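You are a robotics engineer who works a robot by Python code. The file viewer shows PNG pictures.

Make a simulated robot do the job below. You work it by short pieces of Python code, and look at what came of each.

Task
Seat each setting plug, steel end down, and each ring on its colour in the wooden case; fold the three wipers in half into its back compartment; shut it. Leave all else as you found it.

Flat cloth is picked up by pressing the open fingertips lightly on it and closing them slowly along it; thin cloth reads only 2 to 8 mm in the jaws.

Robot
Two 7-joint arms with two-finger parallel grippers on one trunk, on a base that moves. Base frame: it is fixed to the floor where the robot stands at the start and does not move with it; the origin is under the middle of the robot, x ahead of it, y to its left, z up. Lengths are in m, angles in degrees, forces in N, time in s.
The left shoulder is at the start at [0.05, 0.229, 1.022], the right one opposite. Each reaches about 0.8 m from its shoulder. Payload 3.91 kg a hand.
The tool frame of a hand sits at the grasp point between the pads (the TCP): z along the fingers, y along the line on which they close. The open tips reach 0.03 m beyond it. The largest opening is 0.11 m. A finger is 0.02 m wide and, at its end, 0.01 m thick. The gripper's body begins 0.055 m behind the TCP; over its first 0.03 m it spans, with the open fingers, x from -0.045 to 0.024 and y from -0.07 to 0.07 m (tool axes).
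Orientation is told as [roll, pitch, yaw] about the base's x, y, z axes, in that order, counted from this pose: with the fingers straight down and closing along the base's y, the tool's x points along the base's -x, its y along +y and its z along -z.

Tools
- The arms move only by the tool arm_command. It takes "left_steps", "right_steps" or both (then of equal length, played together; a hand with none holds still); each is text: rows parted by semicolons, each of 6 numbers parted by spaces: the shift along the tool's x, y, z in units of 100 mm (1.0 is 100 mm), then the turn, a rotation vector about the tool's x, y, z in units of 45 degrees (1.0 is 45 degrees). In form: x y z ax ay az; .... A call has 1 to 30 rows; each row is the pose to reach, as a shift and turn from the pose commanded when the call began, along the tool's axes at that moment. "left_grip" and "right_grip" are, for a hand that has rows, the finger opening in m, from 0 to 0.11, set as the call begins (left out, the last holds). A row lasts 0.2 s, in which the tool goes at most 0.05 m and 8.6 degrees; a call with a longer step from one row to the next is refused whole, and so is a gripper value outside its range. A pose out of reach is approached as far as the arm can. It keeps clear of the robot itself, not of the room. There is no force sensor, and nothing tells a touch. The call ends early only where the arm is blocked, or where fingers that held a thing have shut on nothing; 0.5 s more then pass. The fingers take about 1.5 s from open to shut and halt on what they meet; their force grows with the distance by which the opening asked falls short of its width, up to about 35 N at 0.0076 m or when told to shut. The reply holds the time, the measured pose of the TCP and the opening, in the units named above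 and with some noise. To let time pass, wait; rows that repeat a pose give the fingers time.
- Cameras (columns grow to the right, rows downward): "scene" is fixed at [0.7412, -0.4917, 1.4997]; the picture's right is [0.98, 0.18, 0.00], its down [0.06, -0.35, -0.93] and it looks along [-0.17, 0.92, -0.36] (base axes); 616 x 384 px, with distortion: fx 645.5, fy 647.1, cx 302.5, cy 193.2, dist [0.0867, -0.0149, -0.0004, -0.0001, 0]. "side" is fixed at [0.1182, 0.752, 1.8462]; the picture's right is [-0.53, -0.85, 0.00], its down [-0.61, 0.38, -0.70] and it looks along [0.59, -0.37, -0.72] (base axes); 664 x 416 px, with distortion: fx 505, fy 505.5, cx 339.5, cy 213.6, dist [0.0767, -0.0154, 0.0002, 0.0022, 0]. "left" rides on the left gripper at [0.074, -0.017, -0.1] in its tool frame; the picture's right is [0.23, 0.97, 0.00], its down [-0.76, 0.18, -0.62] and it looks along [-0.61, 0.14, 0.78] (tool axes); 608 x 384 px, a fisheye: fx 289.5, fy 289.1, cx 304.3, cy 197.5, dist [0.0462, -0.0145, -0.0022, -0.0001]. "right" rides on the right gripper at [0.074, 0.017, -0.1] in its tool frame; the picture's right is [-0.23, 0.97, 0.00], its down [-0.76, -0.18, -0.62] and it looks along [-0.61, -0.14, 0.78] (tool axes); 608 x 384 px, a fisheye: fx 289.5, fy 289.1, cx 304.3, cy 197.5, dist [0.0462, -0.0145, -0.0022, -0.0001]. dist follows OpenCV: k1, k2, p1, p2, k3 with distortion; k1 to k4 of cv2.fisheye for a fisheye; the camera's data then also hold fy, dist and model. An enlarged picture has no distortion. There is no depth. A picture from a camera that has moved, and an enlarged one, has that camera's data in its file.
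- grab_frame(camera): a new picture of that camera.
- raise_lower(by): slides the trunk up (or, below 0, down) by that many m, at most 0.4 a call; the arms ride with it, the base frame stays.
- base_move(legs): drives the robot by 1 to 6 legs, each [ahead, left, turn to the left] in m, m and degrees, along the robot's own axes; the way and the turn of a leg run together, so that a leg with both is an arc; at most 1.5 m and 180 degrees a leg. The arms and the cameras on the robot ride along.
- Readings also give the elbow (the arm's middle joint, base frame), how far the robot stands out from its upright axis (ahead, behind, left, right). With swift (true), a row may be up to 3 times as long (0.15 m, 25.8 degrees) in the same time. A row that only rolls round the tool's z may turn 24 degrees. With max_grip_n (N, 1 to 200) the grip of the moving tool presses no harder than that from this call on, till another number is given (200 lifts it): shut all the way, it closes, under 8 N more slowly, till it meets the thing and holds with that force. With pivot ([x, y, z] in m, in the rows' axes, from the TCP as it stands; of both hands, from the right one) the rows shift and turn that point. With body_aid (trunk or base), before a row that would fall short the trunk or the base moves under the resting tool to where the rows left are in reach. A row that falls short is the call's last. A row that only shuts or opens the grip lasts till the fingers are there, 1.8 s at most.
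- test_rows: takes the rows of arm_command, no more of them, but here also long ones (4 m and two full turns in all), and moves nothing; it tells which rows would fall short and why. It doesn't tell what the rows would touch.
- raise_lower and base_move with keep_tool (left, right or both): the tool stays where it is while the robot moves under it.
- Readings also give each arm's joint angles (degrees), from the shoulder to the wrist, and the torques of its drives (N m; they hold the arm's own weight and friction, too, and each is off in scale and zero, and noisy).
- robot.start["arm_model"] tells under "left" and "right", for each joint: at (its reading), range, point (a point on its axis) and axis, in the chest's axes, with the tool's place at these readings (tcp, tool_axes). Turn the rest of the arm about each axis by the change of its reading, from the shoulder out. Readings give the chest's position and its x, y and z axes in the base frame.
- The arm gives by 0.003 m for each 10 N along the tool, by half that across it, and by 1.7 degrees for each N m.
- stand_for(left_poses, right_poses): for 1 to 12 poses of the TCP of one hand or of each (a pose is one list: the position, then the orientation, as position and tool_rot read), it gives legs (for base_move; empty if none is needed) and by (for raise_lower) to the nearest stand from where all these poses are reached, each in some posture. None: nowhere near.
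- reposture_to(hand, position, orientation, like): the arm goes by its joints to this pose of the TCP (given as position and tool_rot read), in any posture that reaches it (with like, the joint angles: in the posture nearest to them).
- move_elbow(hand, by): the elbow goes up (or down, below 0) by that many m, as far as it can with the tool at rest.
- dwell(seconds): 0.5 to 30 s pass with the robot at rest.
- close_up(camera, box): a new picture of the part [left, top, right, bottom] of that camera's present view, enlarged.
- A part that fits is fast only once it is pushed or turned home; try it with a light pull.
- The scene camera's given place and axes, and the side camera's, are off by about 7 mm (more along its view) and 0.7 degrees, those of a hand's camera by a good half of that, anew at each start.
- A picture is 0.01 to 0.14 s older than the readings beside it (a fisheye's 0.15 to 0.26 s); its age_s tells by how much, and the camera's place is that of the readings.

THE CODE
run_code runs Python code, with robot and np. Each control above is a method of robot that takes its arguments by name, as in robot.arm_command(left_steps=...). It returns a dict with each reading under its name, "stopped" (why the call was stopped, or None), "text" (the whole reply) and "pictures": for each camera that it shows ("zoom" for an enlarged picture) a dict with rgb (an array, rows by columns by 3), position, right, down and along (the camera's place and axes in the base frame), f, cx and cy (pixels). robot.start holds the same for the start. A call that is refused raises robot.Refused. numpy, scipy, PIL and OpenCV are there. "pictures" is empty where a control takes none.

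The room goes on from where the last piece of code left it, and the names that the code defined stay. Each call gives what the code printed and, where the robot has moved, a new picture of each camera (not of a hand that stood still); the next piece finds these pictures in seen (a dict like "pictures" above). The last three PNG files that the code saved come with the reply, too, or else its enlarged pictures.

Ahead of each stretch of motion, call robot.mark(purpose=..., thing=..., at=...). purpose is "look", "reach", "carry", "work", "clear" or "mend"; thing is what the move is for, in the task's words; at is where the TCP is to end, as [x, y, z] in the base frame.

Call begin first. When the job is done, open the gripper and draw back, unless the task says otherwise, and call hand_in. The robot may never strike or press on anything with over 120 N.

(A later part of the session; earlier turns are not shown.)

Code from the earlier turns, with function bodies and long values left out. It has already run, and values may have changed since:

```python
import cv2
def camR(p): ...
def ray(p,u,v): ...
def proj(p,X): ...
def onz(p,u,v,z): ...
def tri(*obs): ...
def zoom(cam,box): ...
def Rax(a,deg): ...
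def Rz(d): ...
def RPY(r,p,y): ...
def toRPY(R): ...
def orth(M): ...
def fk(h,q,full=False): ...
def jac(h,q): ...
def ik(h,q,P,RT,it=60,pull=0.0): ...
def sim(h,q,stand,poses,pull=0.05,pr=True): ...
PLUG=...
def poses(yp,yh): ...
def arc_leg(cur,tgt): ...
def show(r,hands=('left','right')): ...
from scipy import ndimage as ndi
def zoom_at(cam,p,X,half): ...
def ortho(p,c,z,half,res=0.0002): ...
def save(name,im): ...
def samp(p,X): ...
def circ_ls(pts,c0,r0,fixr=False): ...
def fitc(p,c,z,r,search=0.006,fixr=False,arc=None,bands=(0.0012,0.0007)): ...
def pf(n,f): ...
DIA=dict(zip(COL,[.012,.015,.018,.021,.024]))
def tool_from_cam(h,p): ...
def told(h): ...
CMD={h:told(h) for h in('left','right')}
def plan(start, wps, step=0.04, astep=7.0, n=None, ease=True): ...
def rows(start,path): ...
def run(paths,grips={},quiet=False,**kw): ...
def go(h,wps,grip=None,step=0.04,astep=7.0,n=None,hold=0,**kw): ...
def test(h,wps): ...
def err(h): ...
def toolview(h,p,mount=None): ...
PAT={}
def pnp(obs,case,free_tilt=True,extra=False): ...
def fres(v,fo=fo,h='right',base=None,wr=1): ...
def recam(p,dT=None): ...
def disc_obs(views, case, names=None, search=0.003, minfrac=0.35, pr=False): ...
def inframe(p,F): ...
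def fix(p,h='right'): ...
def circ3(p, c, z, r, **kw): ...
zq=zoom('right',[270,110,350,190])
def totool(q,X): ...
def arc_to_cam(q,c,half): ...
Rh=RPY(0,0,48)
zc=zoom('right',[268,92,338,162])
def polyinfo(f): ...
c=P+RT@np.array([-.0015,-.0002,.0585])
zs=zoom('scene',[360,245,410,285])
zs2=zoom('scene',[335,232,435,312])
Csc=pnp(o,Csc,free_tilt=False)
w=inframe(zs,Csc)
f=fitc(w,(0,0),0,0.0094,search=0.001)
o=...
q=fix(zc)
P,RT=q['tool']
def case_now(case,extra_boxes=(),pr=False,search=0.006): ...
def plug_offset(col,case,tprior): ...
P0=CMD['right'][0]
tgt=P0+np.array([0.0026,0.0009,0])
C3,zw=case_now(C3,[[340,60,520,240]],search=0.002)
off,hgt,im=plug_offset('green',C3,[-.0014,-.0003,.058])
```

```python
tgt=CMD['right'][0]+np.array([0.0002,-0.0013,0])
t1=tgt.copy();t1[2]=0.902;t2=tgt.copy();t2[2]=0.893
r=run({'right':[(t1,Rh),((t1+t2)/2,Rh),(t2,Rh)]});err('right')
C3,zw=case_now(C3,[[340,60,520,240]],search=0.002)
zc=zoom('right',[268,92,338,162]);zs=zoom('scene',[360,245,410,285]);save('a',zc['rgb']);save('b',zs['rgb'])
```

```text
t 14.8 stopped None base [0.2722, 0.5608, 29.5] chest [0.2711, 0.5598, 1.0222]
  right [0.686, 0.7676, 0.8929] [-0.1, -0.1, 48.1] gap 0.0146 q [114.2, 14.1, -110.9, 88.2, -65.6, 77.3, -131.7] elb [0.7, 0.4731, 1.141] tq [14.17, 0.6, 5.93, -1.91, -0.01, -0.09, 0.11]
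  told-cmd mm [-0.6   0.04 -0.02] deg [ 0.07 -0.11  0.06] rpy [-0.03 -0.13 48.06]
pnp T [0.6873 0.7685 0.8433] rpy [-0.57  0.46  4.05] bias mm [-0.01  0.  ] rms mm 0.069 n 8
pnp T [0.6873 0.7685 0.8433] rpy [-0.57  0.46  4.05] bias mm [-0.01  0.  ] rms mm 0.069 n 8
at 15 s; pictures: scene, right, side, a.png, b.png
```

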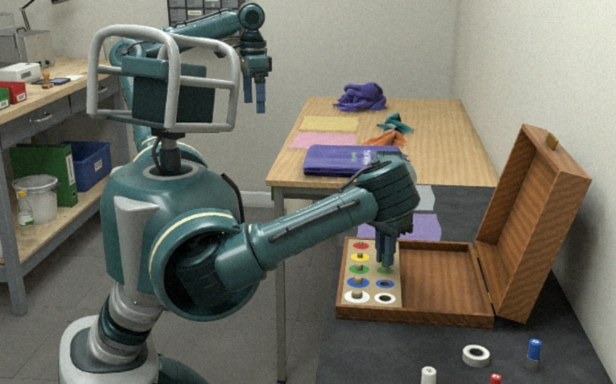

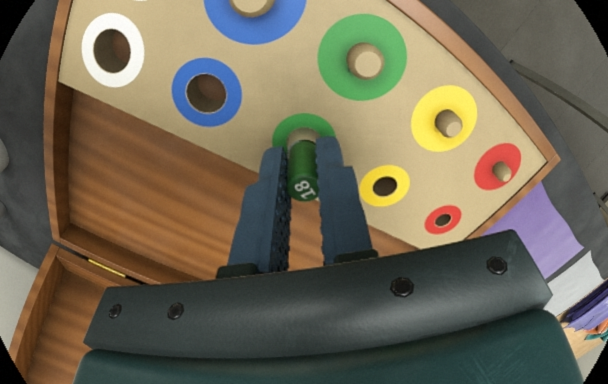

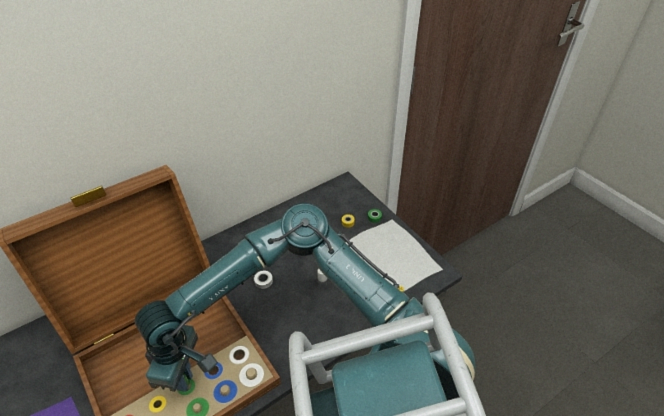

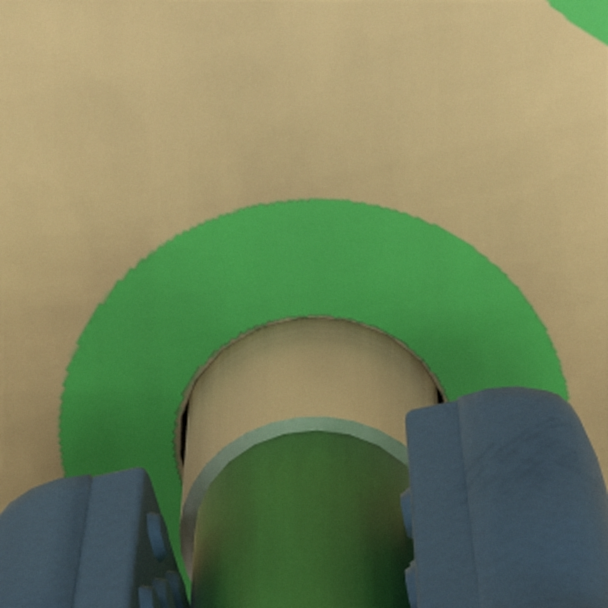

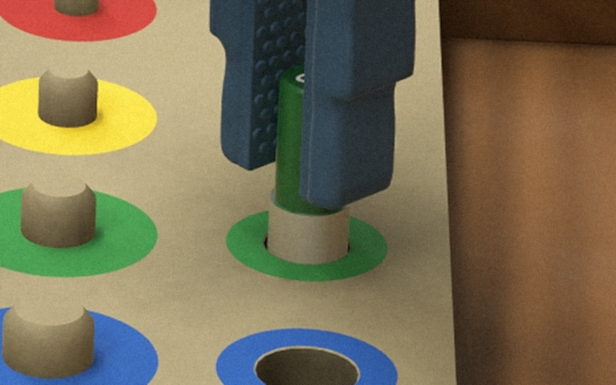

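```python
t3=CMD['right'][0].copy();t3[2]=0.8805
r=go('right',[(t3,Rh)],n=3);err('right')
C3,zw=case_now(C3,[[340,60,520,240]],search=0.002)
zc=zoom('right',[268,92,338,162]);zs=zoom('scene',[360,245,410,285]);save('a',zc['rgb']);save('b',zs['rgb'])
```

```text
t 15.6 stopped None base [0.2722, 0.5608, 29.5] chest [0.2707, 0.5596, 1.0224]
  right [0.6864, 0.7677, 0.8833] [-0.1, -0.2, 48.1] gap 0.0146 q [113.2, 14.0, -111.4, 88.5, -66.7, 76.3, -131.3] elb [0.7022, 0.4741, 1.1361] tq [11.48, 0.19, 4.78, -1.34, -0.03, -0.28, 0.12]
  told-cmd mm [-0.26 -0.08  2.56] deg [ 0.12 -0.25  0.06] rpy [-0.1  -0.25 48.06]
pnp T [0.6874 0.7685 0.8431] rpy [-0.57  0.36  4.08] bias mm [-0.01  0.  ] rms mm 0.073 n 8
pnp T [0.6874 0.7685 0.8431] rpy [-0.57  0.36  4.07] bias mm [-0.01  0.  ] rms mm 0.068 n 8
at 16 s; pictures: scene, right, side, a.png, b.png
```

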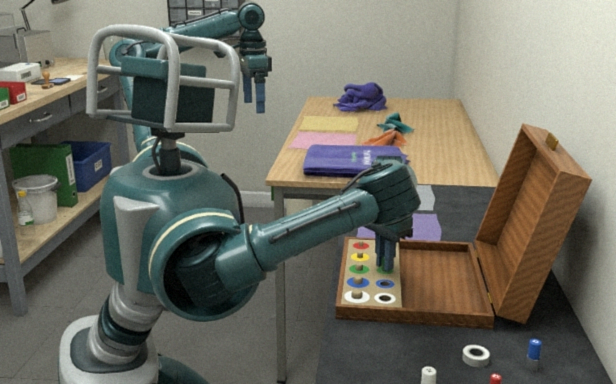

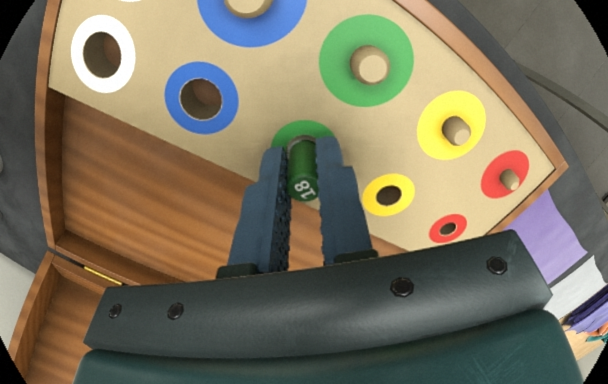

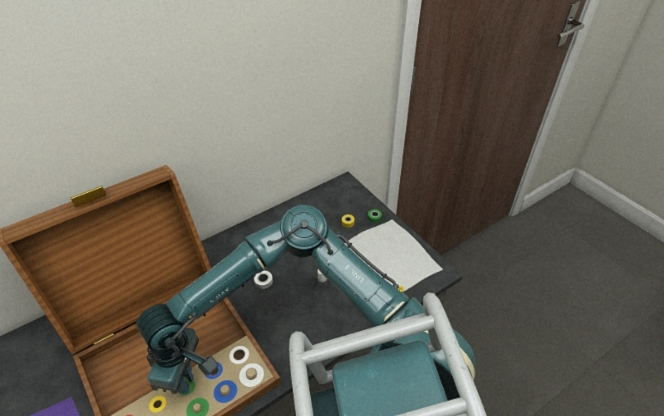

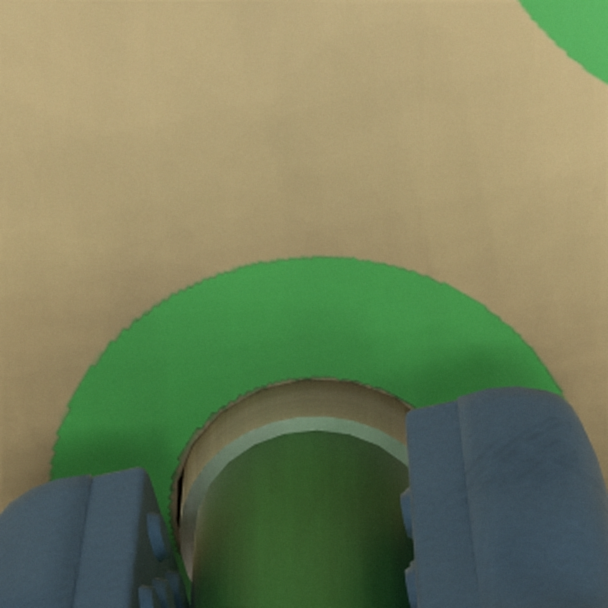

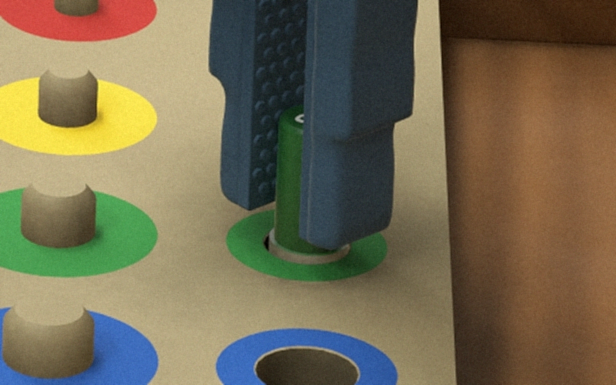

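```python
import time
def release(thing,opening,zup,h='right'):
    P,R=CMD[h];up=P.copy();up[2]=zup
    robot.mark(purpose='clear',thing=thing,at=[float(x) for x in up])
    return run({h:[(P,R)]+plan((P,R),[(up,R)],step=0.035)},{h:opening},quiet=True)
def find_plug(col,guess,zt=0.816,search=0.012):
    p=fix(robot.grab_frame(camera='right')['pictures']['right'])
    z=zoom_at('right',p,(*guess,zt+0.03),48);q=fix(z);r_=DIA[col]/2
    g=np.arange(-search,search+1e-9,0.0004);C=np.stack(np.meshgrid(g,g),-1).reshape(-1,2)+np.array(guess)
    a0=arc_to_cam(q,guess,0)[0]
    def sc(rr,zz,a1,a2,d=0.0005):
        th=np.radians(np.linspace(a0+a1,a0+a2,24));U=np.stack([np.cos(th),np.sin(th)],1)
        def ring(x):
            X=C[:,None,:]+x*U[None];return samp(q,np.concatenate([X,np.full(X.shape[:2]+(1,),zz)],-1))[0]
        return np.sqrt(np.minimum(np.linalg.norm(ring(rr-d)-ring(rr+d),axis=2),120)).mean(1)
    best=None
    for dz in (-0.002,0,0.002):
        S=1.5*sc(r_,zt+dz+0.022,-90,90)+sc(r_-0.001,zt+dz+0.049,100,260)+0.5*sc(r_,zt+dz+0.002,-70,70)
        if best is None or S.max()>best[0]: best=(S.max(),C[S.argmax()],zt+dz+0.022)
    _,c,zz=best
    f=circ3(q,c,zz,r_,search=0,arc=arc_to_cam(q,c,90),bands=(0.0003,0.0002))
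    im=z['rgb'].copy()
    for u,v in proj(q,f['pts'])[::3]: cv2.circle(im,(int(round(u)),int(round(v))),1,(255,0,255),-1)
    print(col,'shoulder',f['X'],'coarse',c,zz,'rms %.2f frac %.2f'%(f['rms']*1000,f['frac']),'tool',totool(q,f['X'])*1000)
    return f['X'],im
release('green setting plug',0.05,0.925)
g=np.array(PLUG['white'])+[-0.006,0.001]
robot.mark(purpose='reach',thing='white setting plug',at=[g[0],g[1],0.877])
r=go('right',[((0.70,0.72,0.95),RPY(0,0,43)),((g[0]-0.008,g[1]+0.035,0.945),RPY(0,0,14)),((*g,0.912),RPY(0,0,10))]);err('right')
X,im=find_plug('white',g);save('a',im)
```

```text
t 19.8 stopped None base [0.2722, 0.5608, 29.5] chest [0.2711, 0.5598, 1.0229]
  right [0.776, 0.3932, 0.9116] [0.0, -0.1, 10.1] gap 0.0496 q [135.4, 82.7, -123.3, 116.0, -80.1, 98.3, -128.4] elb [0.6181, 0.1419, 1.0551] tq [6.48, -8.59, 6.16, -0.88, -0.01, 0.04, 0.12]
  told-cmd mm [ 0.2  -0.16 -0.38] deg [-0.03 -0.09  0.11] rpy [-0.04 -0.09 10.11]
white shoulder [0.7774 0.3926 0.8321] coarse [0.776  0.3927] 0.836 rms 0.02 frac 1.00 tool [-1.3137 -0.9461 79.4771]
at 20 s; pictures: scene, right, side, a.png
```

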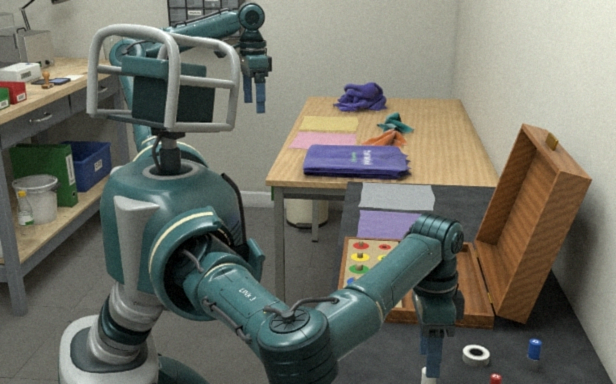

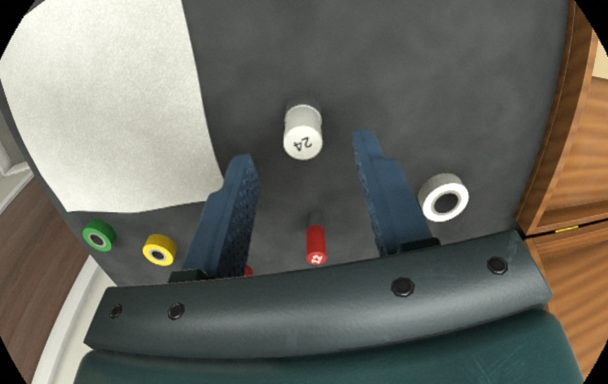

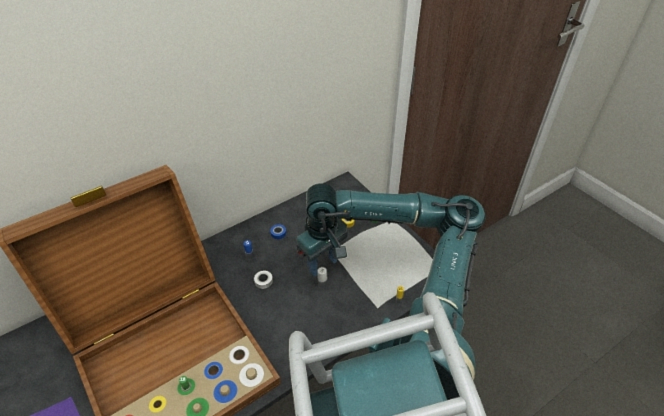

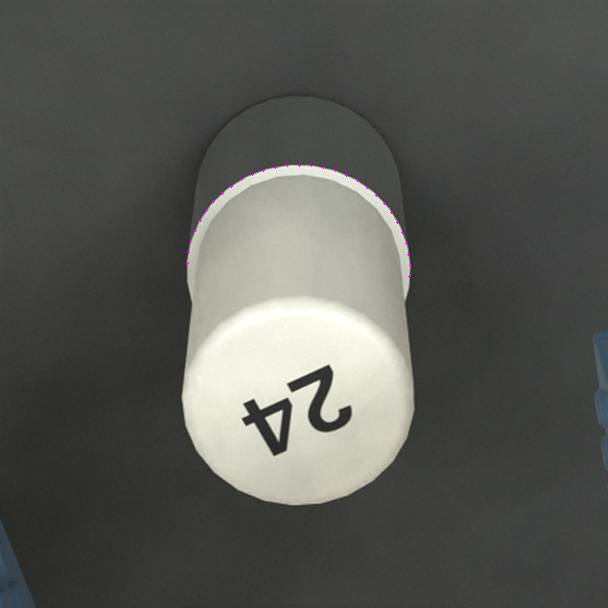

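```python
def measure_held(col,tp,show_=True):
    z=zoom('right',[265,105,345,185]);q=fix(z);P,RT=q['tool'];r_=DIA[col]/2;im=z['rgb'].copy();out=[]
    for nm,dz,half in (('sh',0,85),('bt',0.0205,75)):
        c=P+RT@(np.array(tp)+[0,0,dz])
        f=circ3(q,c,c[2],r_,search=0.002 if nm=='sh' else 0.0004,arc=arc_to_cam(q,c,half),bands=(0.0003,0.0002))
        if f is None: print(nm,'none');continue
        t=totool(q,f['X']);print(' ',nm,t*1000,'rms %.2f frac %.2f'%(f['rms']*1000,f['frac']));out.append(t)
        if nm=='sh': tp=t
        for u,v in proj(q,f['pts'])[::3]: cv2.circle(im,(int(round(u)),int(round(v))),1,(255,0,255),-1)
    return out,im
def grab_plug(col,X,dz=0.039):
    R=CMD['right'][1];P,_=told('right');e=P-CMD['right'][0]
    t=np.array([X[0]-e[0],X[1]-e[1],X[2]+dz])
    robot.mark(purpose='reach',thing=col+' setting plug',at=[float(x) for x in t])
    go('right',[((t[0],t[1],0.5*(t[2]+CMD['right'][0][2])),R),(t,R)],step=0.025,quiet=True)
    out,im=measure_held(col,[0,0,dz])
    r=go('right',[CMD['right']],grip=0.0,max_grip_n=20)
    return out,im
out,im=grab_plug('white',X,0.040);save('a',im)
```

```text
sh [-4.779   1.659  44.8288] rms 0.16 frac 0.81
  bt [-5.7336  2.0789 70.1859] rms 0.05 frac 0.57
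t 22.6 stopped None base [0.2722, 0.5608, 29.5] chest [0.2711, 0.5598, 1.0229]
  right [0.7767, 0.3932, 0.8721] [-0.1, -0.1, 10.2] gap 0.0214 q [130.5, 84.0, -125.2, 117.3, -84.3, 92.7, -128.6] elb [0.6162, 0.1392, 1.0459] tq [6.78, -7.38, 6.41, -0.35, 0.05, -0.08, 0.03]
at 23 s; pictures: scene, right, side, a.png
```

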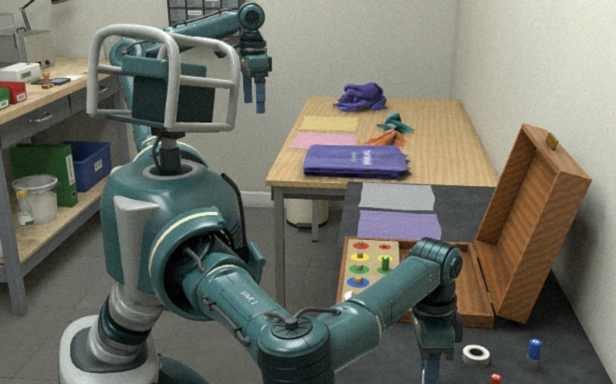

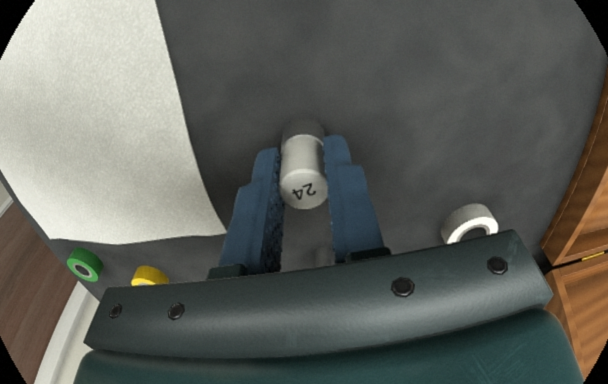

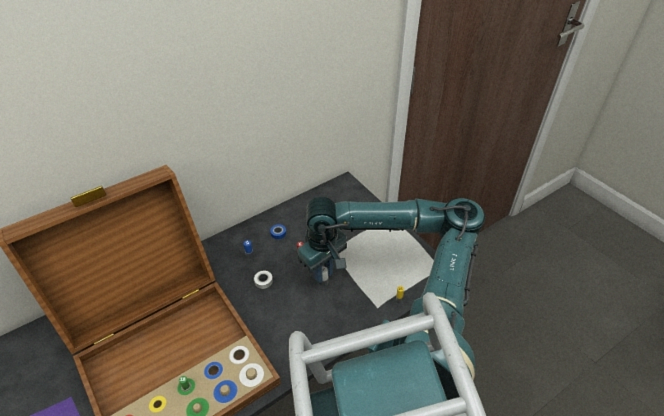

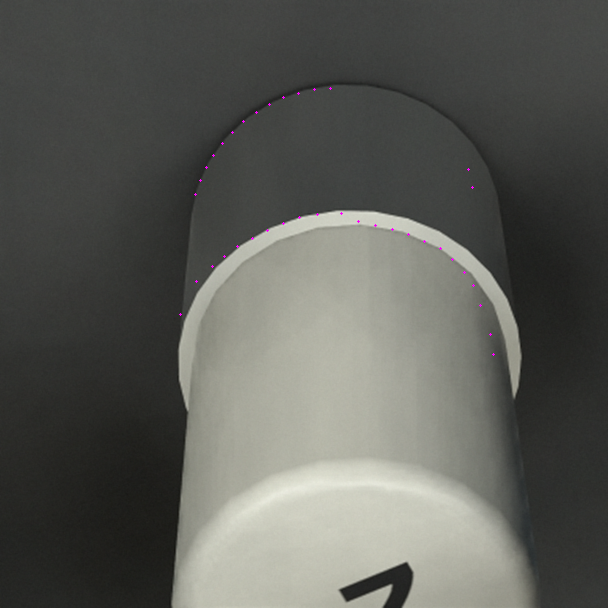

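```python
CASE0=(C3[0].copy(),Rz(4.07))
def seat(n,case=None): case=case or CASE0;return case[0]+case[1]@PAT[n][0]
H=seat('Hwhite');print(H)
robot.mark(purpose='carry',thing='white setting plug',at=[H[0],H[1],0.883])
P=CMD['right'][0]
wp=[((P[0]-0.004,P[1]+0.012,0.94),RPY(0,0,12)),((H[0]+0.006,H[1]-0.025,0.95),RPY(0,0,44)),((H[0]-0.001,H[1]-0.001,0.915),Rh)]
r=go('right',wp);err('right');time.sleep(0.3)
def case_now(case,extra_boxes=([340,40,540,240],[70,0,270,200]),pr=False,search=0.006,skip=()):
    zw=zoom('right',[170,0,430,260]);vs=[fix(zw)]+[fix(zoom('right',b)) for b in extra_boxes]
    names=[n for n in PAT if n not in skip]
    o=disc_obs(vs,case,names,search=search);case=pnp(o,case)
    o=disc_obs(vs,case,names,search=0.0008,pr=pr);case=pnp(o,case)
    return case,zw
C3,zw=case_now(CASE0)
off,hgt,im=plug_offset('white',C3,[-.0014,-.0003,.060]);save('a',im)
zs=zoom_at('scene',seen['scene'],(0.6985,0.6491,0.865),25);save('b',zs['rgb'])
```

```text
[0.6959 0.6488 0.8431]
t 25.1 stopped None base [0.2722, 0.5608, 29.5] chest [0.271, 0.5598, 1.0231]
  right [0.6944, 0.648, 0.9153] [0.3, 0.0, 48.1] gap 0.0214 q [120.2, 36.3, -111.1, 109.6, -67.8, 80.1, -131.8] elb [0.7091, 0.3499, 1.1478] tq [11.76, -1.94, 6.6, -1.95, 0.0, -0.06, 0.08]
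  told-cmd mm [-0.4   0.13  0.04] deg [0.19 0.19 0.12] rpy [ 0.27 -0.02 48.12]
pnp T [0.6844 0.7696 0.8409] rpy [-0.4   0.67  4.16] bias mm [-0.02  0.  ] rms mm 0.083 n 9
pnp T [0.6844 0.7696 0.8409] rpy [-0.41  0.66  4.16] bias mm [-0.02  0.  ] rms mm 0.084 n 9
plug tool free [-0.0037 -0.246  54.4405] fixed z [-2.3472 -0.7984 59.9979] rms 0.03 frac 0.99 | height 13.3 move by [-3.2597  0.6866  0.0304]
at 25 s; pictures: scene, right, side, a.png, b.png
```

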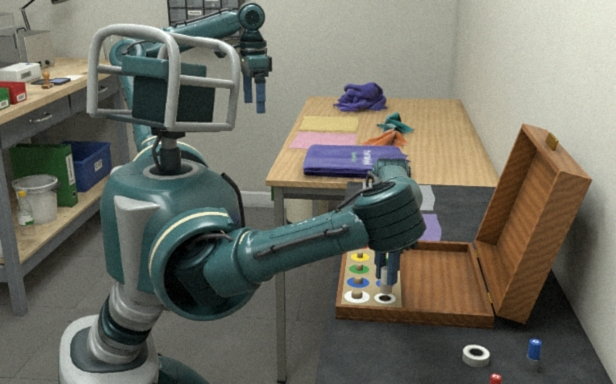

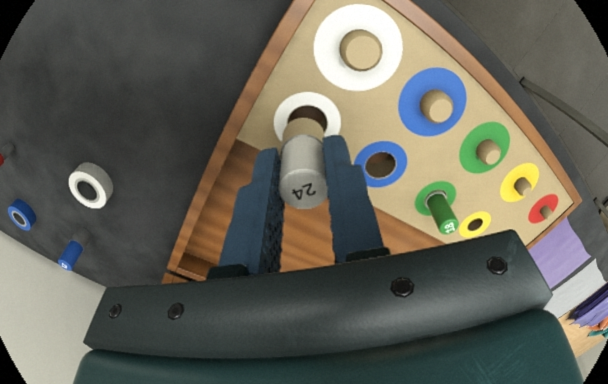

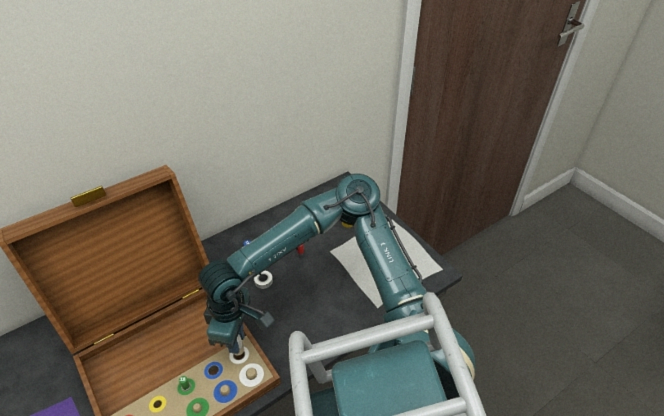

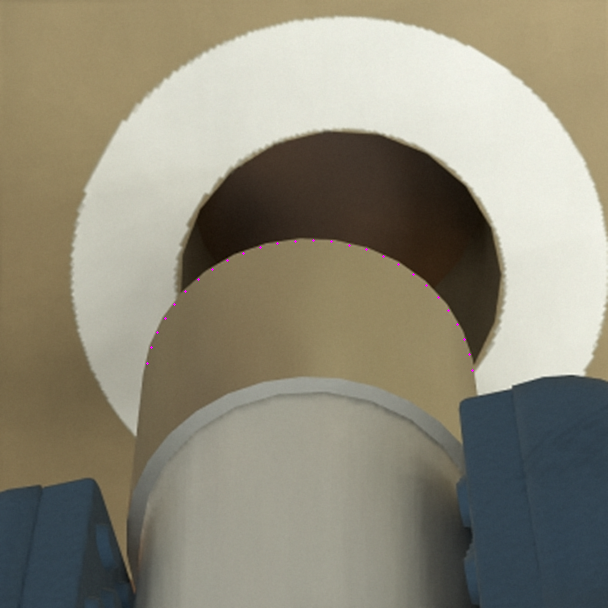

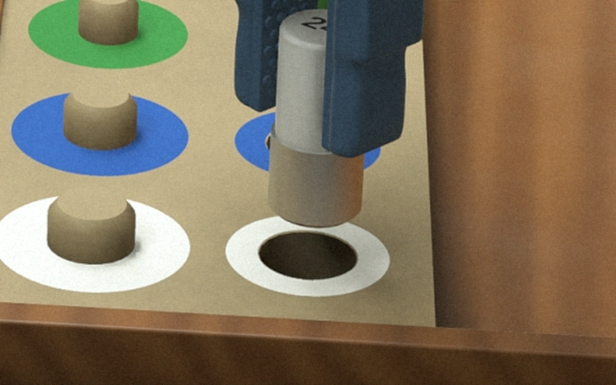

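```python
def plug_offset(col,case,tprior):
    zc=zoom('right',[268,92,338,162]);q=fix(zc);P,RT=q['tool'];r_=DIA[col]/2
    c=P+RT@np.array(tprior)
    f=circ3(q,c,c[2],r_,search=0.002,arc=arc_to_cam(q,c,80),bands=(0.0004,0.0003))
    c=f['X'];f=circ3(q,c,c[2],r_,search=0,arc=arc_to_cam(q,c,82),bands=(0.0003,0.0002))
    o=np.array(q['position']);X=o+(f['X']-o)*1.003;t=totool(q,X)
    H=case[0]+case[1]@PAT['H'+col][0];n=case[1][:,2];hgt=(X-H)@n
    off=H+n*hgt-X
    print('plug tool',t*1000,'rms %.2f frac %.2f'%(f['rms']*1000,f['frac']),'| cyl end height %.1f'%(hgt*1000),'move by',off*1000)
    im=zc['rgb'].copy()
    for u,v in proj(q,f['pts'])[::3]: cv2.circle(im,(int(round(u)),int(round(v))),1,(255,0,255),-1)
    return off,hgt,t,im
C3,zw=case_now(C3,search=0.002)
off,hgt,tp,im=plug_offset('white',C3,[0,-.0003,.0545])
def to_mouth(off,hgt,h=0.0045):
    P,R=CMD['right'];t=P+off;t[2]=P[2]-(hgt-h)
    run({'right':[((t+P)/2+off/2,R),(t,R)]},quiet=True);time.sleep(0.4);err('right')
to_mouth(off,hgt)
C3,zw=case_now(C3,search=0.003)
off,hgt,tp,im=plug_offset('white',C3,tp);save('a',im)
```

```text
pnp T [0.6844 0.7696 0.8409] rpy [-0.41  0.67  4.16] bias mm [-0.02  0.  ] rms mm 0.087 n 9
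pnp T [0.6844 0.7696 0.8409] rpy [-0.41  0.67  4.16] bias mm [-0.02  0.  ] rms mm 0.087 n 9
plug tool [-0.2527 -0.3013 54.9855] rms 0.05 frac 1.00 | cyl end height 18.3 move by [-1.4551  1.9657  0.0004]
  told-cmd mm [-0.13  0.09  0.12] deg [0.17 0.2  0.08] rpy [ 0.26  0.   48.08]
pnp T [0.6848 0.769  0.8406] rpy [-0.51  0.81  4.13] bias mm [-0.02  0.  ] rms mm 0.080 n 9
pnp T [0.6848 0.769  0.8406] rpy [-0.51  0.8   4.13] bias mm [-0.01  0.  ] rms mm 0.081 n 9
plug tool [ 4.9837  0.5081 48.8582] rms 0.07 frac 1.00 | cyl end height 10.7 move by [ 4.1188  2.8248 -0.0825]
at 26 s; pictures: scene, right, side, a.png
```

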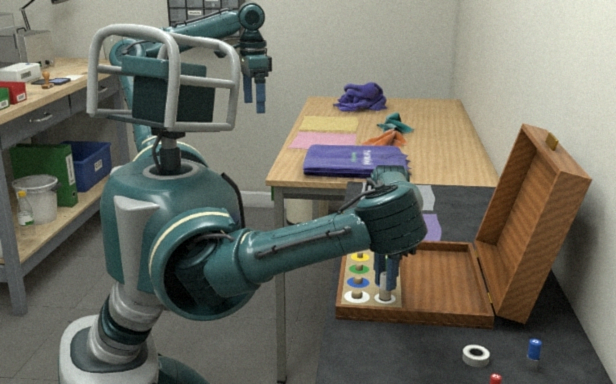

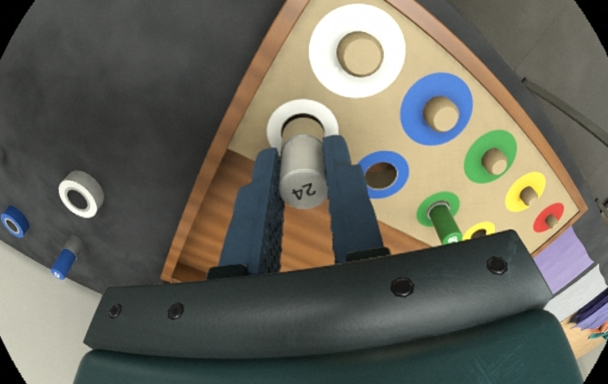

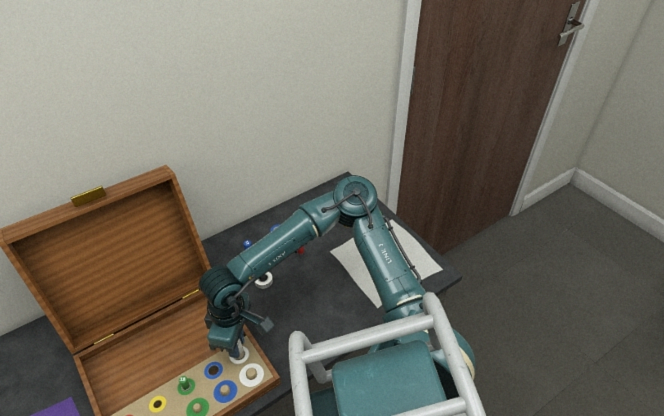

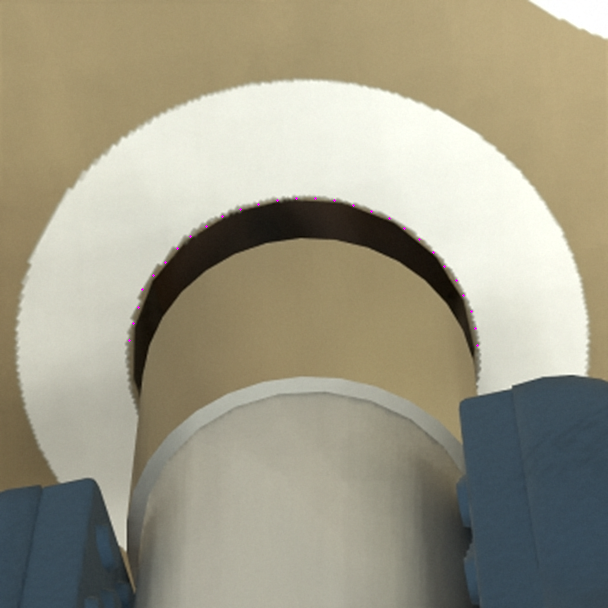

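```python
def offset(n,case,t):
    P,RT=told('right');X=P+RT@np.array(t);H=seat(n,case);nn=case[1][:,2];hgt=(X-H)@nn;off=H+nn*hgt-X
    print(n,'height %.1f'%(hgt*1000),'move by',off*1000);return off,hgt
def insert(off,hgt,case,depth,press=0.002,n=4):
    P,R=CMD['right'];nn=case[1][:,2];t0=P+off-nn*0.001;t1=P+off-nn*(hgt+depth+press)
    path=[(t0,R)]+[(t0+(t1-t0)*s,R) for s in np.linspace(0,1,n+1)[1:]]
    run({'right':path});time.sleep(0.4);err('right')
tp=np.array([-0.25,-0.30,55.0])/1000
off,hgt=offset('Hwhite',C3,tp)
assert np.linalg.norm(off)<0.0015
insert(off,hgt,C3,0.018)
C3,zw=case_now(C3,search=0.003);offset('Hwhite',C3,tp)
zc=zoom('right',[268,92,338,162]);zs=zoom_at('scene',seen['scene'],(0.6985,0.6491,0.865),25);save('a',zc['rgb']);save('b',zs['rgb'])
```

```text
Hwhite height 4.6 move by [-0.038  -0.6083  0.0065]
t 27.2 stopped None base [0.2722, 0.5608, 29.5] chest [0.2706, 0.5596, 1.0233]
  right [0.6933, 0.6492, 0.8801] [0.2, -0.1, 48.1] gap 0.0214 q [116.4, 36.0, -112.8, 111.0, -72.2, 76.5, -130.1] elb [0.716, 0.3551, 1.1331] tq [7.95, -2.79, 3.99, -1.26, -0.16, -0.42, 0.12]
  told-cmd mm [0.45 0.09 3.56] deg [0.26 0.08 0.08] rpy [ 0.23 -0.14 48.07]
pnp T [0.6847 0.7688 0.8425] rpy [-0.48  0.69  4.14] bias mm [-0.02  0.  ] rms mm 0.072 n 7
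pnp T [0.6846 0.7688 0.8425] rpy [-0.48  0.69  4.14] bias mm [-0.02  0.  ] rms mm 0.070 n 7
Hwhite height -18.4 move by [-0.7644 -0.226   0.0108]
at 27 s; pictures: scene, right, side, a.png, b.png
```

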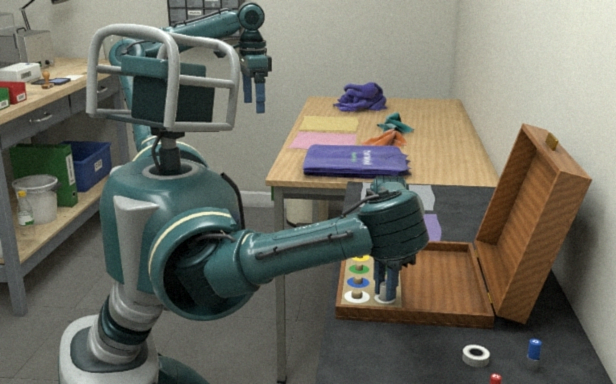

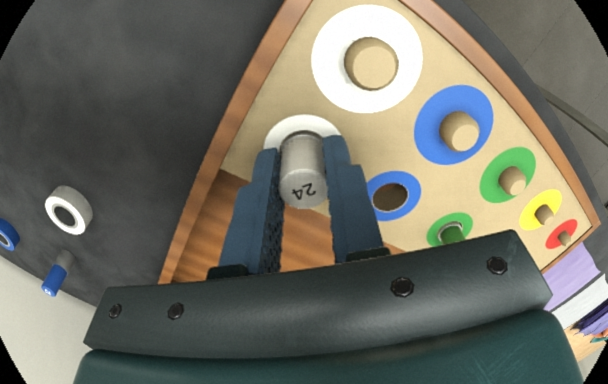

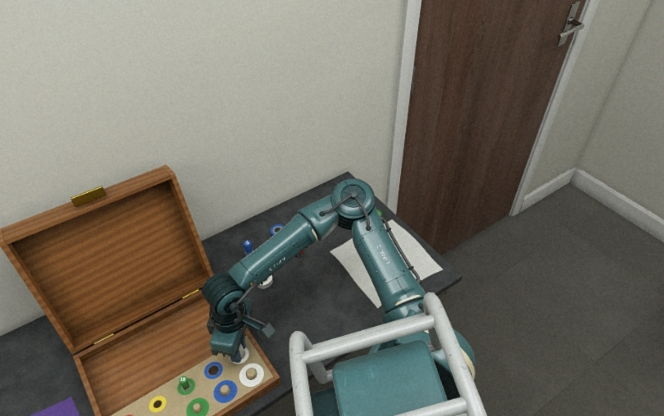

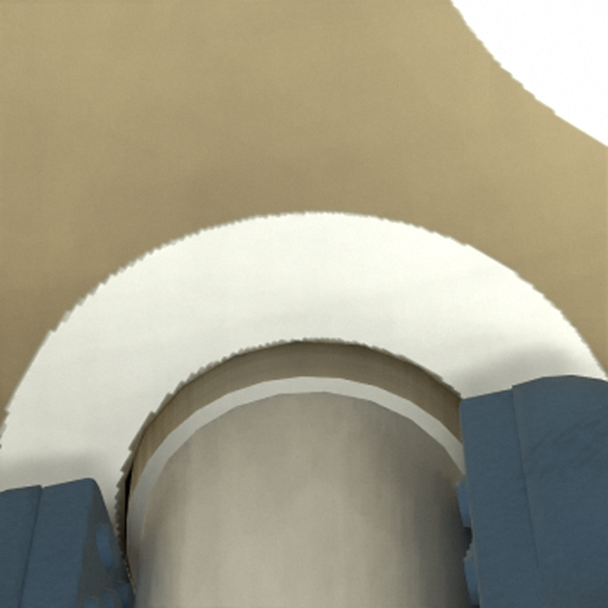

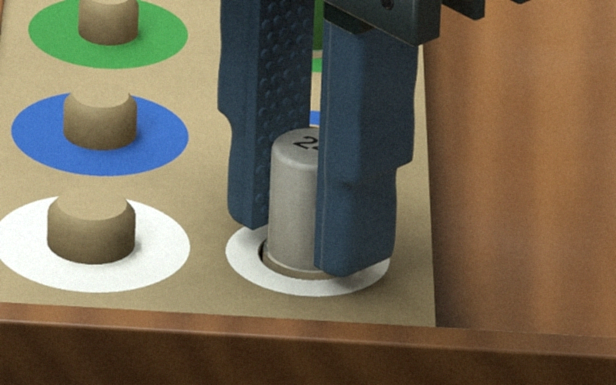

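```python
release('white setting plug',0.04,0.925)
g=np.array(PLUG['red'])+[-0.005,0.001]
robot.mark(purpose='reach',thing='red setting plug',at=[g[0],g[1],0.876])
r=go('right',[((0.715,0.615,0.945),RPY(0,0,43)),((g[0]-0.02,g[1]+0.025,0.94),RPY(0,0,14)),((*g,0.912),RPY(0,0,10))]);time.sleep(0.5);err('right')
X,im=find_plug('red',g);save('a',im)
```

```text
t 31.2 stopped None base [0.2722, 0.5608, 29.5] chest [0.271, 0.5597, 1.0228]
  right [0.879, 0.3978, 0.9119] [-0.2, 0.2, 10.0] gap 0.0405 q [124.2, 69.2, -120.0, 90.0, -78.5, 92.6, -142.7] elb [0.662, 0.1918, 1.0861] tq [10.51, -6.33, 6.57, -0.67, -0.05, -0.03, 0.13]
  told-cmd mm [ 0.29 -0.08 -0.26] deg [-0.24  0.14  0.01] rpy [-0.22  0.18 10.01]
red shoulder [0.8663 0.3995 0.8671] coarse [0.8767 0.3988] 0.84 rms 0.09 frac 0.98 tool [12.0889  3.9308 44.6332]
at 31 s; pictures: scene, right, side, a.png
```

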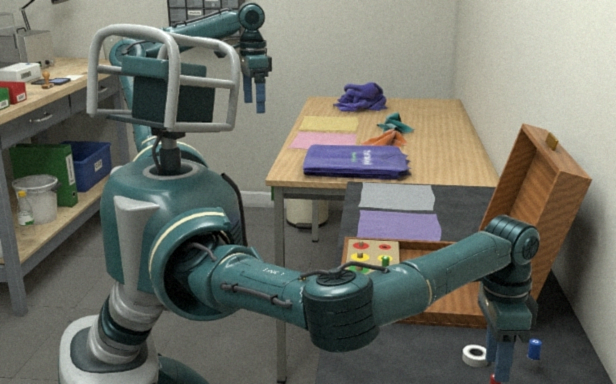

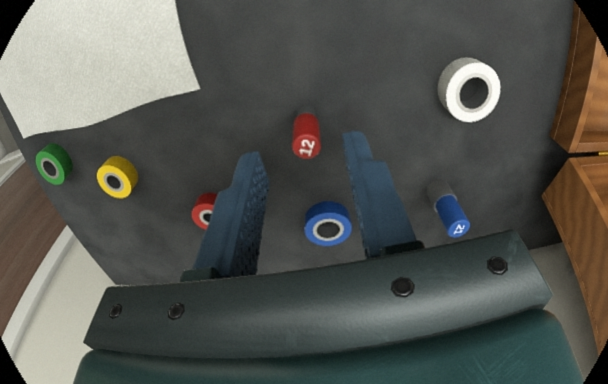

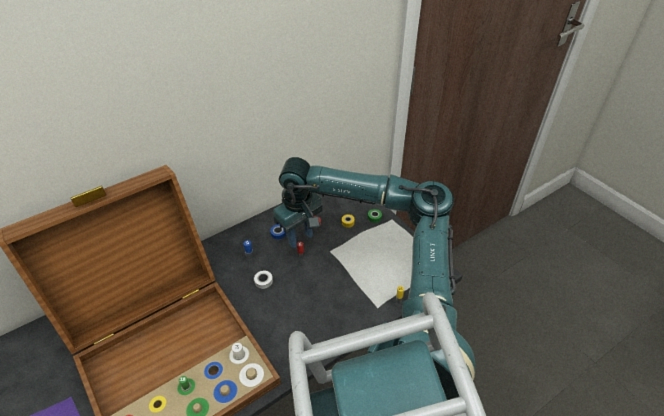

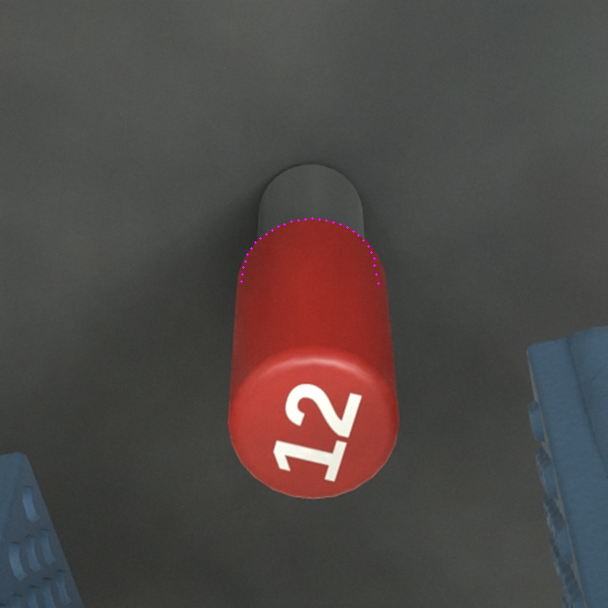

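```python
p=fix(robot.grab_frame(camera='right')['pictures']['right']);z=zoom_at('right',p,(*g,0.846),48);q=fix(z)
c=onz(q,311,215,0.817);f=circ3(q,c,0.817,0.006,search=0.001,arc=arc_to_cam(q,c,85),bands=(0.0004,0.0002));pf('bt',f);print(f['X'])
c=onz(q,312,290,0.837);f=circ3(q,c,0.837,0.0075,search=0.001,arc=arc_to_cam(q,c,85),bands=(0.0004,0.0002));pf('hd',f);print(f['X'])
c=onz(q,314,422,0.865);a=arc_to_cam(q,c,85);f=circ3(q,c,0.865,0.0075,search=0.001,arc=(a[0]+180,a[1]+180),bands=(0.0004,0.0002));pf('top',f);print(f['X'])
# rings seen from here
pr=fix(seen['right'])
for col,uv in [('white',(473,92)),('blue',(328,229)),('yellow',(114,181)),('green',(50,168))]:
    c=onz(pr,*uv,0.831);zz=zoom_at('right',pr,c,42);qq=fix(zz)
    for zt_ in (0.828,0.832):
        c=onz(pr,*uv,zt_);fi=fitc(qq,c,zt_,DIA[col]/2,search=0.003);pf(col+' in %.3f'%zt_,fi)
        a=arc_to_cam(qq,c,70);fo_=fitc(qq,fi['c'],zt_,DIA[col]/2+0.0105,search=0,arc=(a[0]+180,a[1]+180),bands=(0.002,0.0005));pf(col+' out',fo_)
    if col=='white': save('a',zz['rgb'])
    if col=='blue': save('b',zz['rgb'])
```

```text
bt         c 0.8798 0.3989 d 11.87 rms 0.02 frac 1.00
[0.8806 0.3989 0.815 ]
hd         c 0.8802 0.3990 d 15.80 rms 0.03 frac 1.00
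[0.8764 0.3992 0.8456]
top        c 0.8808 0.3991 d 15.70 rms 0.03 frac 1.00
[0.8774 0.3992 0.8713]
white in 0.828 c 0.8605 0.5157 d 23.69 rms 0.05 frac 1.00
white out  c 0.8603 0.5155 d 44.07 rms 0.04 frac 1.00
white in 0.832 c 0.8593 0.5132 d 23.16 rms 0.05 frac 1.00
white out  c 0.8591 0.5130 d 43.08 rms 0.04 frac 1.00
blue in 0.828 c 0.9830 0.4132 d 20.50 rms 0.06 frac 1.00
blue out   c 0.9826 0.4131 d 40.86 rms 0.03 frac 1.00
blue in 0.832 c 0.9790 0.4130 d 20.04 rms 0.06 frac 1.00
blue out   c 0.9786 0.4129 d 39.95 rms 0.03 frac 1.00
yellow in 0.828 c 0.9208 0.2300 d 14.78 rms 0.05 frac 1.00
yellow out c 0.9207 0.2299 d 35.02 rms 0.04 frac 1.00
yellow in 0.832 c 0.9182 0.2339 d 14.45 rms 0.05 frac 1.00
yellow out c 0.9181 0.2338 d 34.25 rms 0.04 frac 1.00
green in 0.828 c 0.8988 0.1552 d 17.82 rms 0.08 frac 1.00
green out  c 0.8986 0.1550 d 37.95 rms 0.07 frac 1.00
green in 0.832 c 0.8967 0.1608 d 17.42 rms 0.08 frac 1.00
green out  c 0.8965 0.1606 d 37.12 rms 0.07 frac 1.00
at 31 s; pictures: a.png, b.png
```

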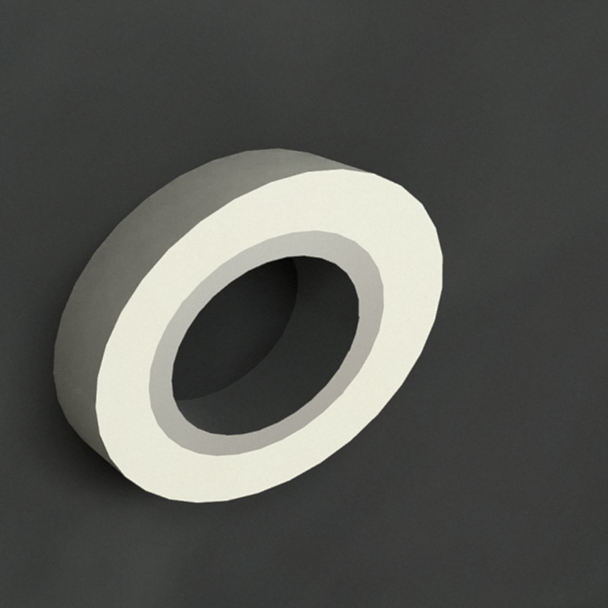

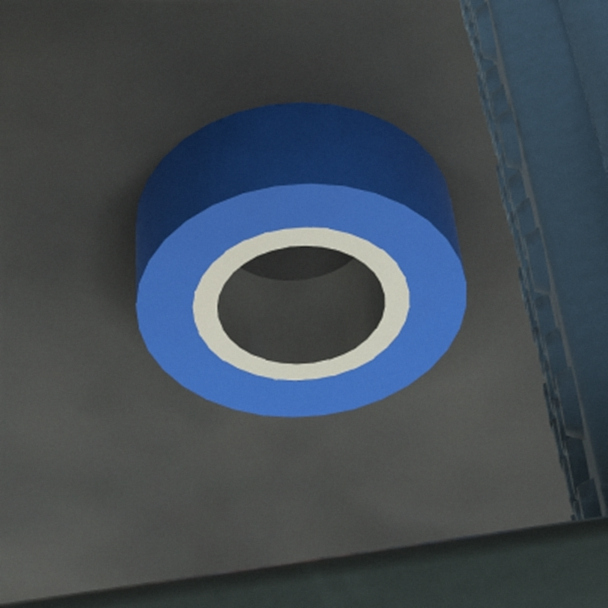

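```python
def grab_plug(col,X,dz=0.038):
    R=CMD['right'][1];P,_=told('right');e=P-CMD['right'][0]
    t=np.array([X[0]-e[0],X[1]-e[1],X[2]+dz])
    robot.mark(purpose='reach',thing=col+' setting plug',at=[float(x) for x in t])
    go('right',[((t[0],t[1],0.5*(t[2]+CMD['right'][0][2])),R),(t,R)],step=0.025,quiet=True)
    r=go('right',[CMD['right']],grip=0.0,max_grip_n=20)
    return r['right_finger_gap']
gap=grab_plug('red',np.array([0.8806,0.399,0.8355]))
assert 0.012<gap<0.018
H=seat('Hred');print(H)
robot.mark(purpose='carry',thing='red setting plug',at=[H[0],H[1],0.883])
P=CMD['right'][0]
wp=[((P[0]-0.008,P[1]+0.008,0.94),RPY(0,0,12)),((0.765,0.60,0.975),RPY(0,0,32)),((H[0]+0.010,H[1]-0.03,0.965),RPY(0,0,47)),((H[0]-0.001,H[1]-0.001,0.914),Rh)]
test('right',wp)
r=go('right',wp);time.sleep(0.5);err('right')
C3,zw=case_now(CASE0)
off,hgt,tp,im=plug_offset('red',C3,[0,-.0003,.058]);save('a',im)
zs=zoom_at('scene',seen['scene'],(0.6836,0.8899,0.865),25);save('b',zs['rgb'])
```

```text
t 33.7 stopped None base [0.2722, 0.5608, 29.5] chest [0.2711, 0.5597, 1.0227]
  right [0.88, 0.3998, 0.8736] [-0.2, 0.1, 10.0] gap 0.015 q [121.6, 69.4, -123.4, 91.1, -79.5, 86.6, -142.3] elb [0.6642, 0.1919, 1.0791] tq [10.1, -6.14, 6.86, -0.54, 0.04, -0.02, 0.08]
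[0.6789 0.8882 0.8431]
every row is in reach
t 37.6 stopped None base [0.2722, 0.5608, 29.5] chest [0.2711, 0.5597, 1.0223]
  right [0.6772, 0.8877, 0.9134] [0.2, -0.1, 48.0] gap 0.015 q [108.1, -9.6, -106.2, 51.4, -64.0, 86.6, -140.9] elb [0.644, 0.588, 1.1108] tq [16.18, 1.72, 4.97, -1.99, 0.06, -0.15, 0.12]
  told-cmd mm [-0.29  0.37 -0.55] deg [0.22 0.02 0.01] rpy [ 0.16 -0.15 48.01]
pnp T [0.6902 0.7703 0.8439] rpy [-0.48 -0.16  4.1 ] bias mm [0.01 0.  ] rms mm 0.059 n 5
pnp T [0.6901 0.7703 0.844 ] rpy [-0.48 -0.16  4.09] bias mm [0.01 0.  ] rms mm 0.062 n 5
plug tool [ 1.7927  0.1429 57.368 ] rms 0.05 frac 1.00 | cyl end height 13.1 move by [ 5.2463  3.6139 -0.0117]
at 38 s; pictures: scene, right, side, a.png, b.png
```

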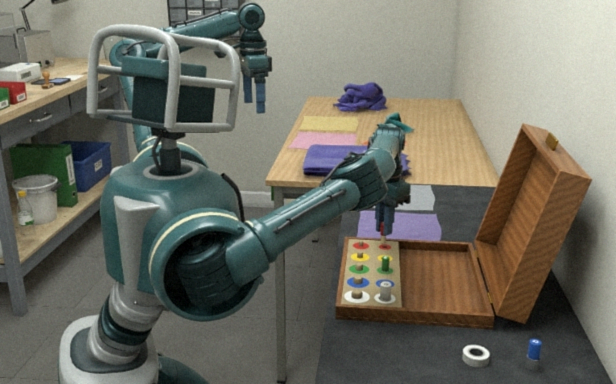

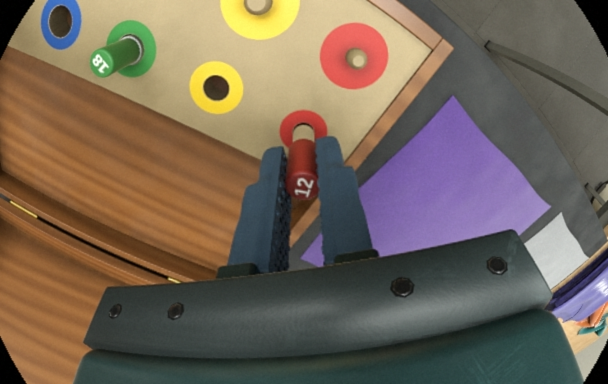

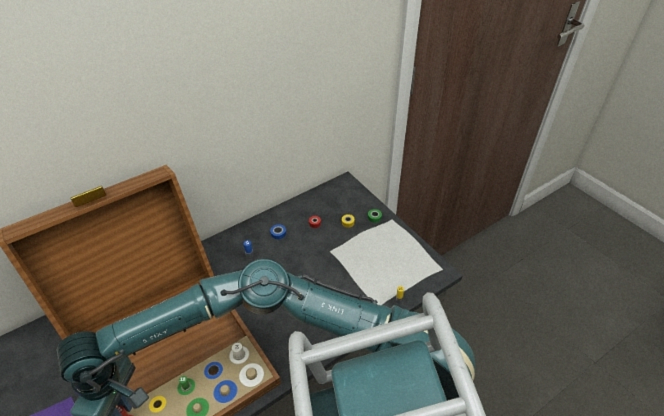

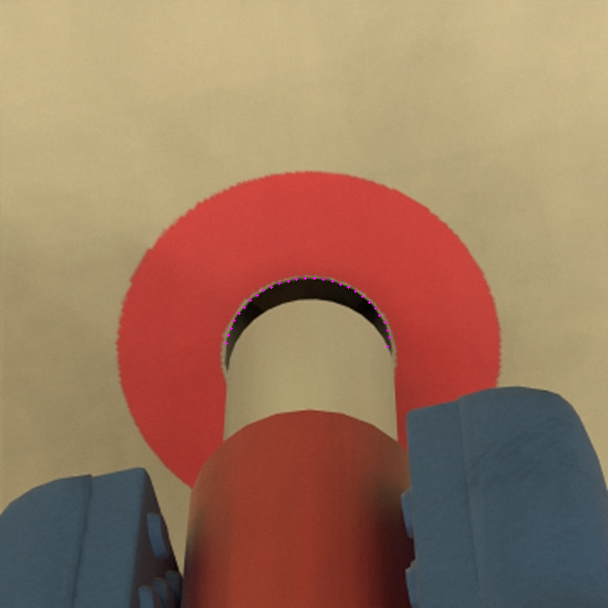

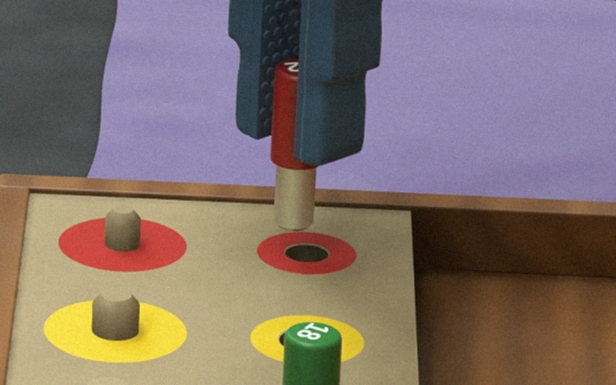

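```python
def plug_in_hand(col,apex,z0=0.058,half=70):
    zc=zoom('right',[268,92,338,162]);q=fix(zc);P,RT=q['tool'];r_=DIA[col]/2
    zz=(P+RT@np.array([0,0,z0]))[2];a=onz(q,*apex,zz);d=a-q['position'];d[2]=0
    c=a+d/np.linalg.norm(d)*r_
    f=circ3(q,c,zz,r_,search=0.0004,arc=arc_to_cam(q,c,half),bands=(0.0003,0.0002))
    c=f['X'];f=circ3(q,c,c[2],r_,search=0,arc=arc_to_cam(q,c,half),bands=(0.0002,0.0002))
    o=np.array(q['position']);X=o+(f['X']-o)*1.003;t=totool(q,X)
    print('plug tool',t*1000,'rms %.2f frac %.2f'%(f['rms']*1000,f['frac']))
    im=zc['rgb'].copy()
    for u,v in proj(q,f['pts'])[::3]: cv2.circle(im,(int(round(u)),int(round(v))),1,(255,0,255),-1)
    return t,im,q
tp,im,q=plug_in_hand('red',(310,298));save('a',im)
P,RT=q['tool'];c=P+RT@(tp-[0,0,0.02]);f=circ3(q,c,c[2],0.008,search=0.0008,arc=arc_to_cam(q,c,50),bands=(0.0003,0.0002));print(totool(q,f['X'])*1000,f['frac'])
C3,zw=case_now(C3,extra_boxes=([20,0,240,140],[290,0,450,160]),search=0.002)
off,hgt=offset('Hred',C3,tp)
```

```text
plug tool [ 0.3126 -0.064  57.1675] rms 0.01 frac 1.00
[ 5.9202  1.4607 24.5092] 0.9
pnp T [0.6902 0.7703 0.8439] rpy [-0.43 -0.07  4.11] bias mm [-0.04  0.  ] rms mm 0.080 n 9
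pnp T [0.6902 0.7703 0.8439] rpy [-0.43 -0.07  4.11] bias mm [-0.04  0.  ] rms mm 0.080 n 9
Hred height 13.2 move by [ 4.1033  2.6278 -0.012 ]
at 38 s; pictures: a.png
```

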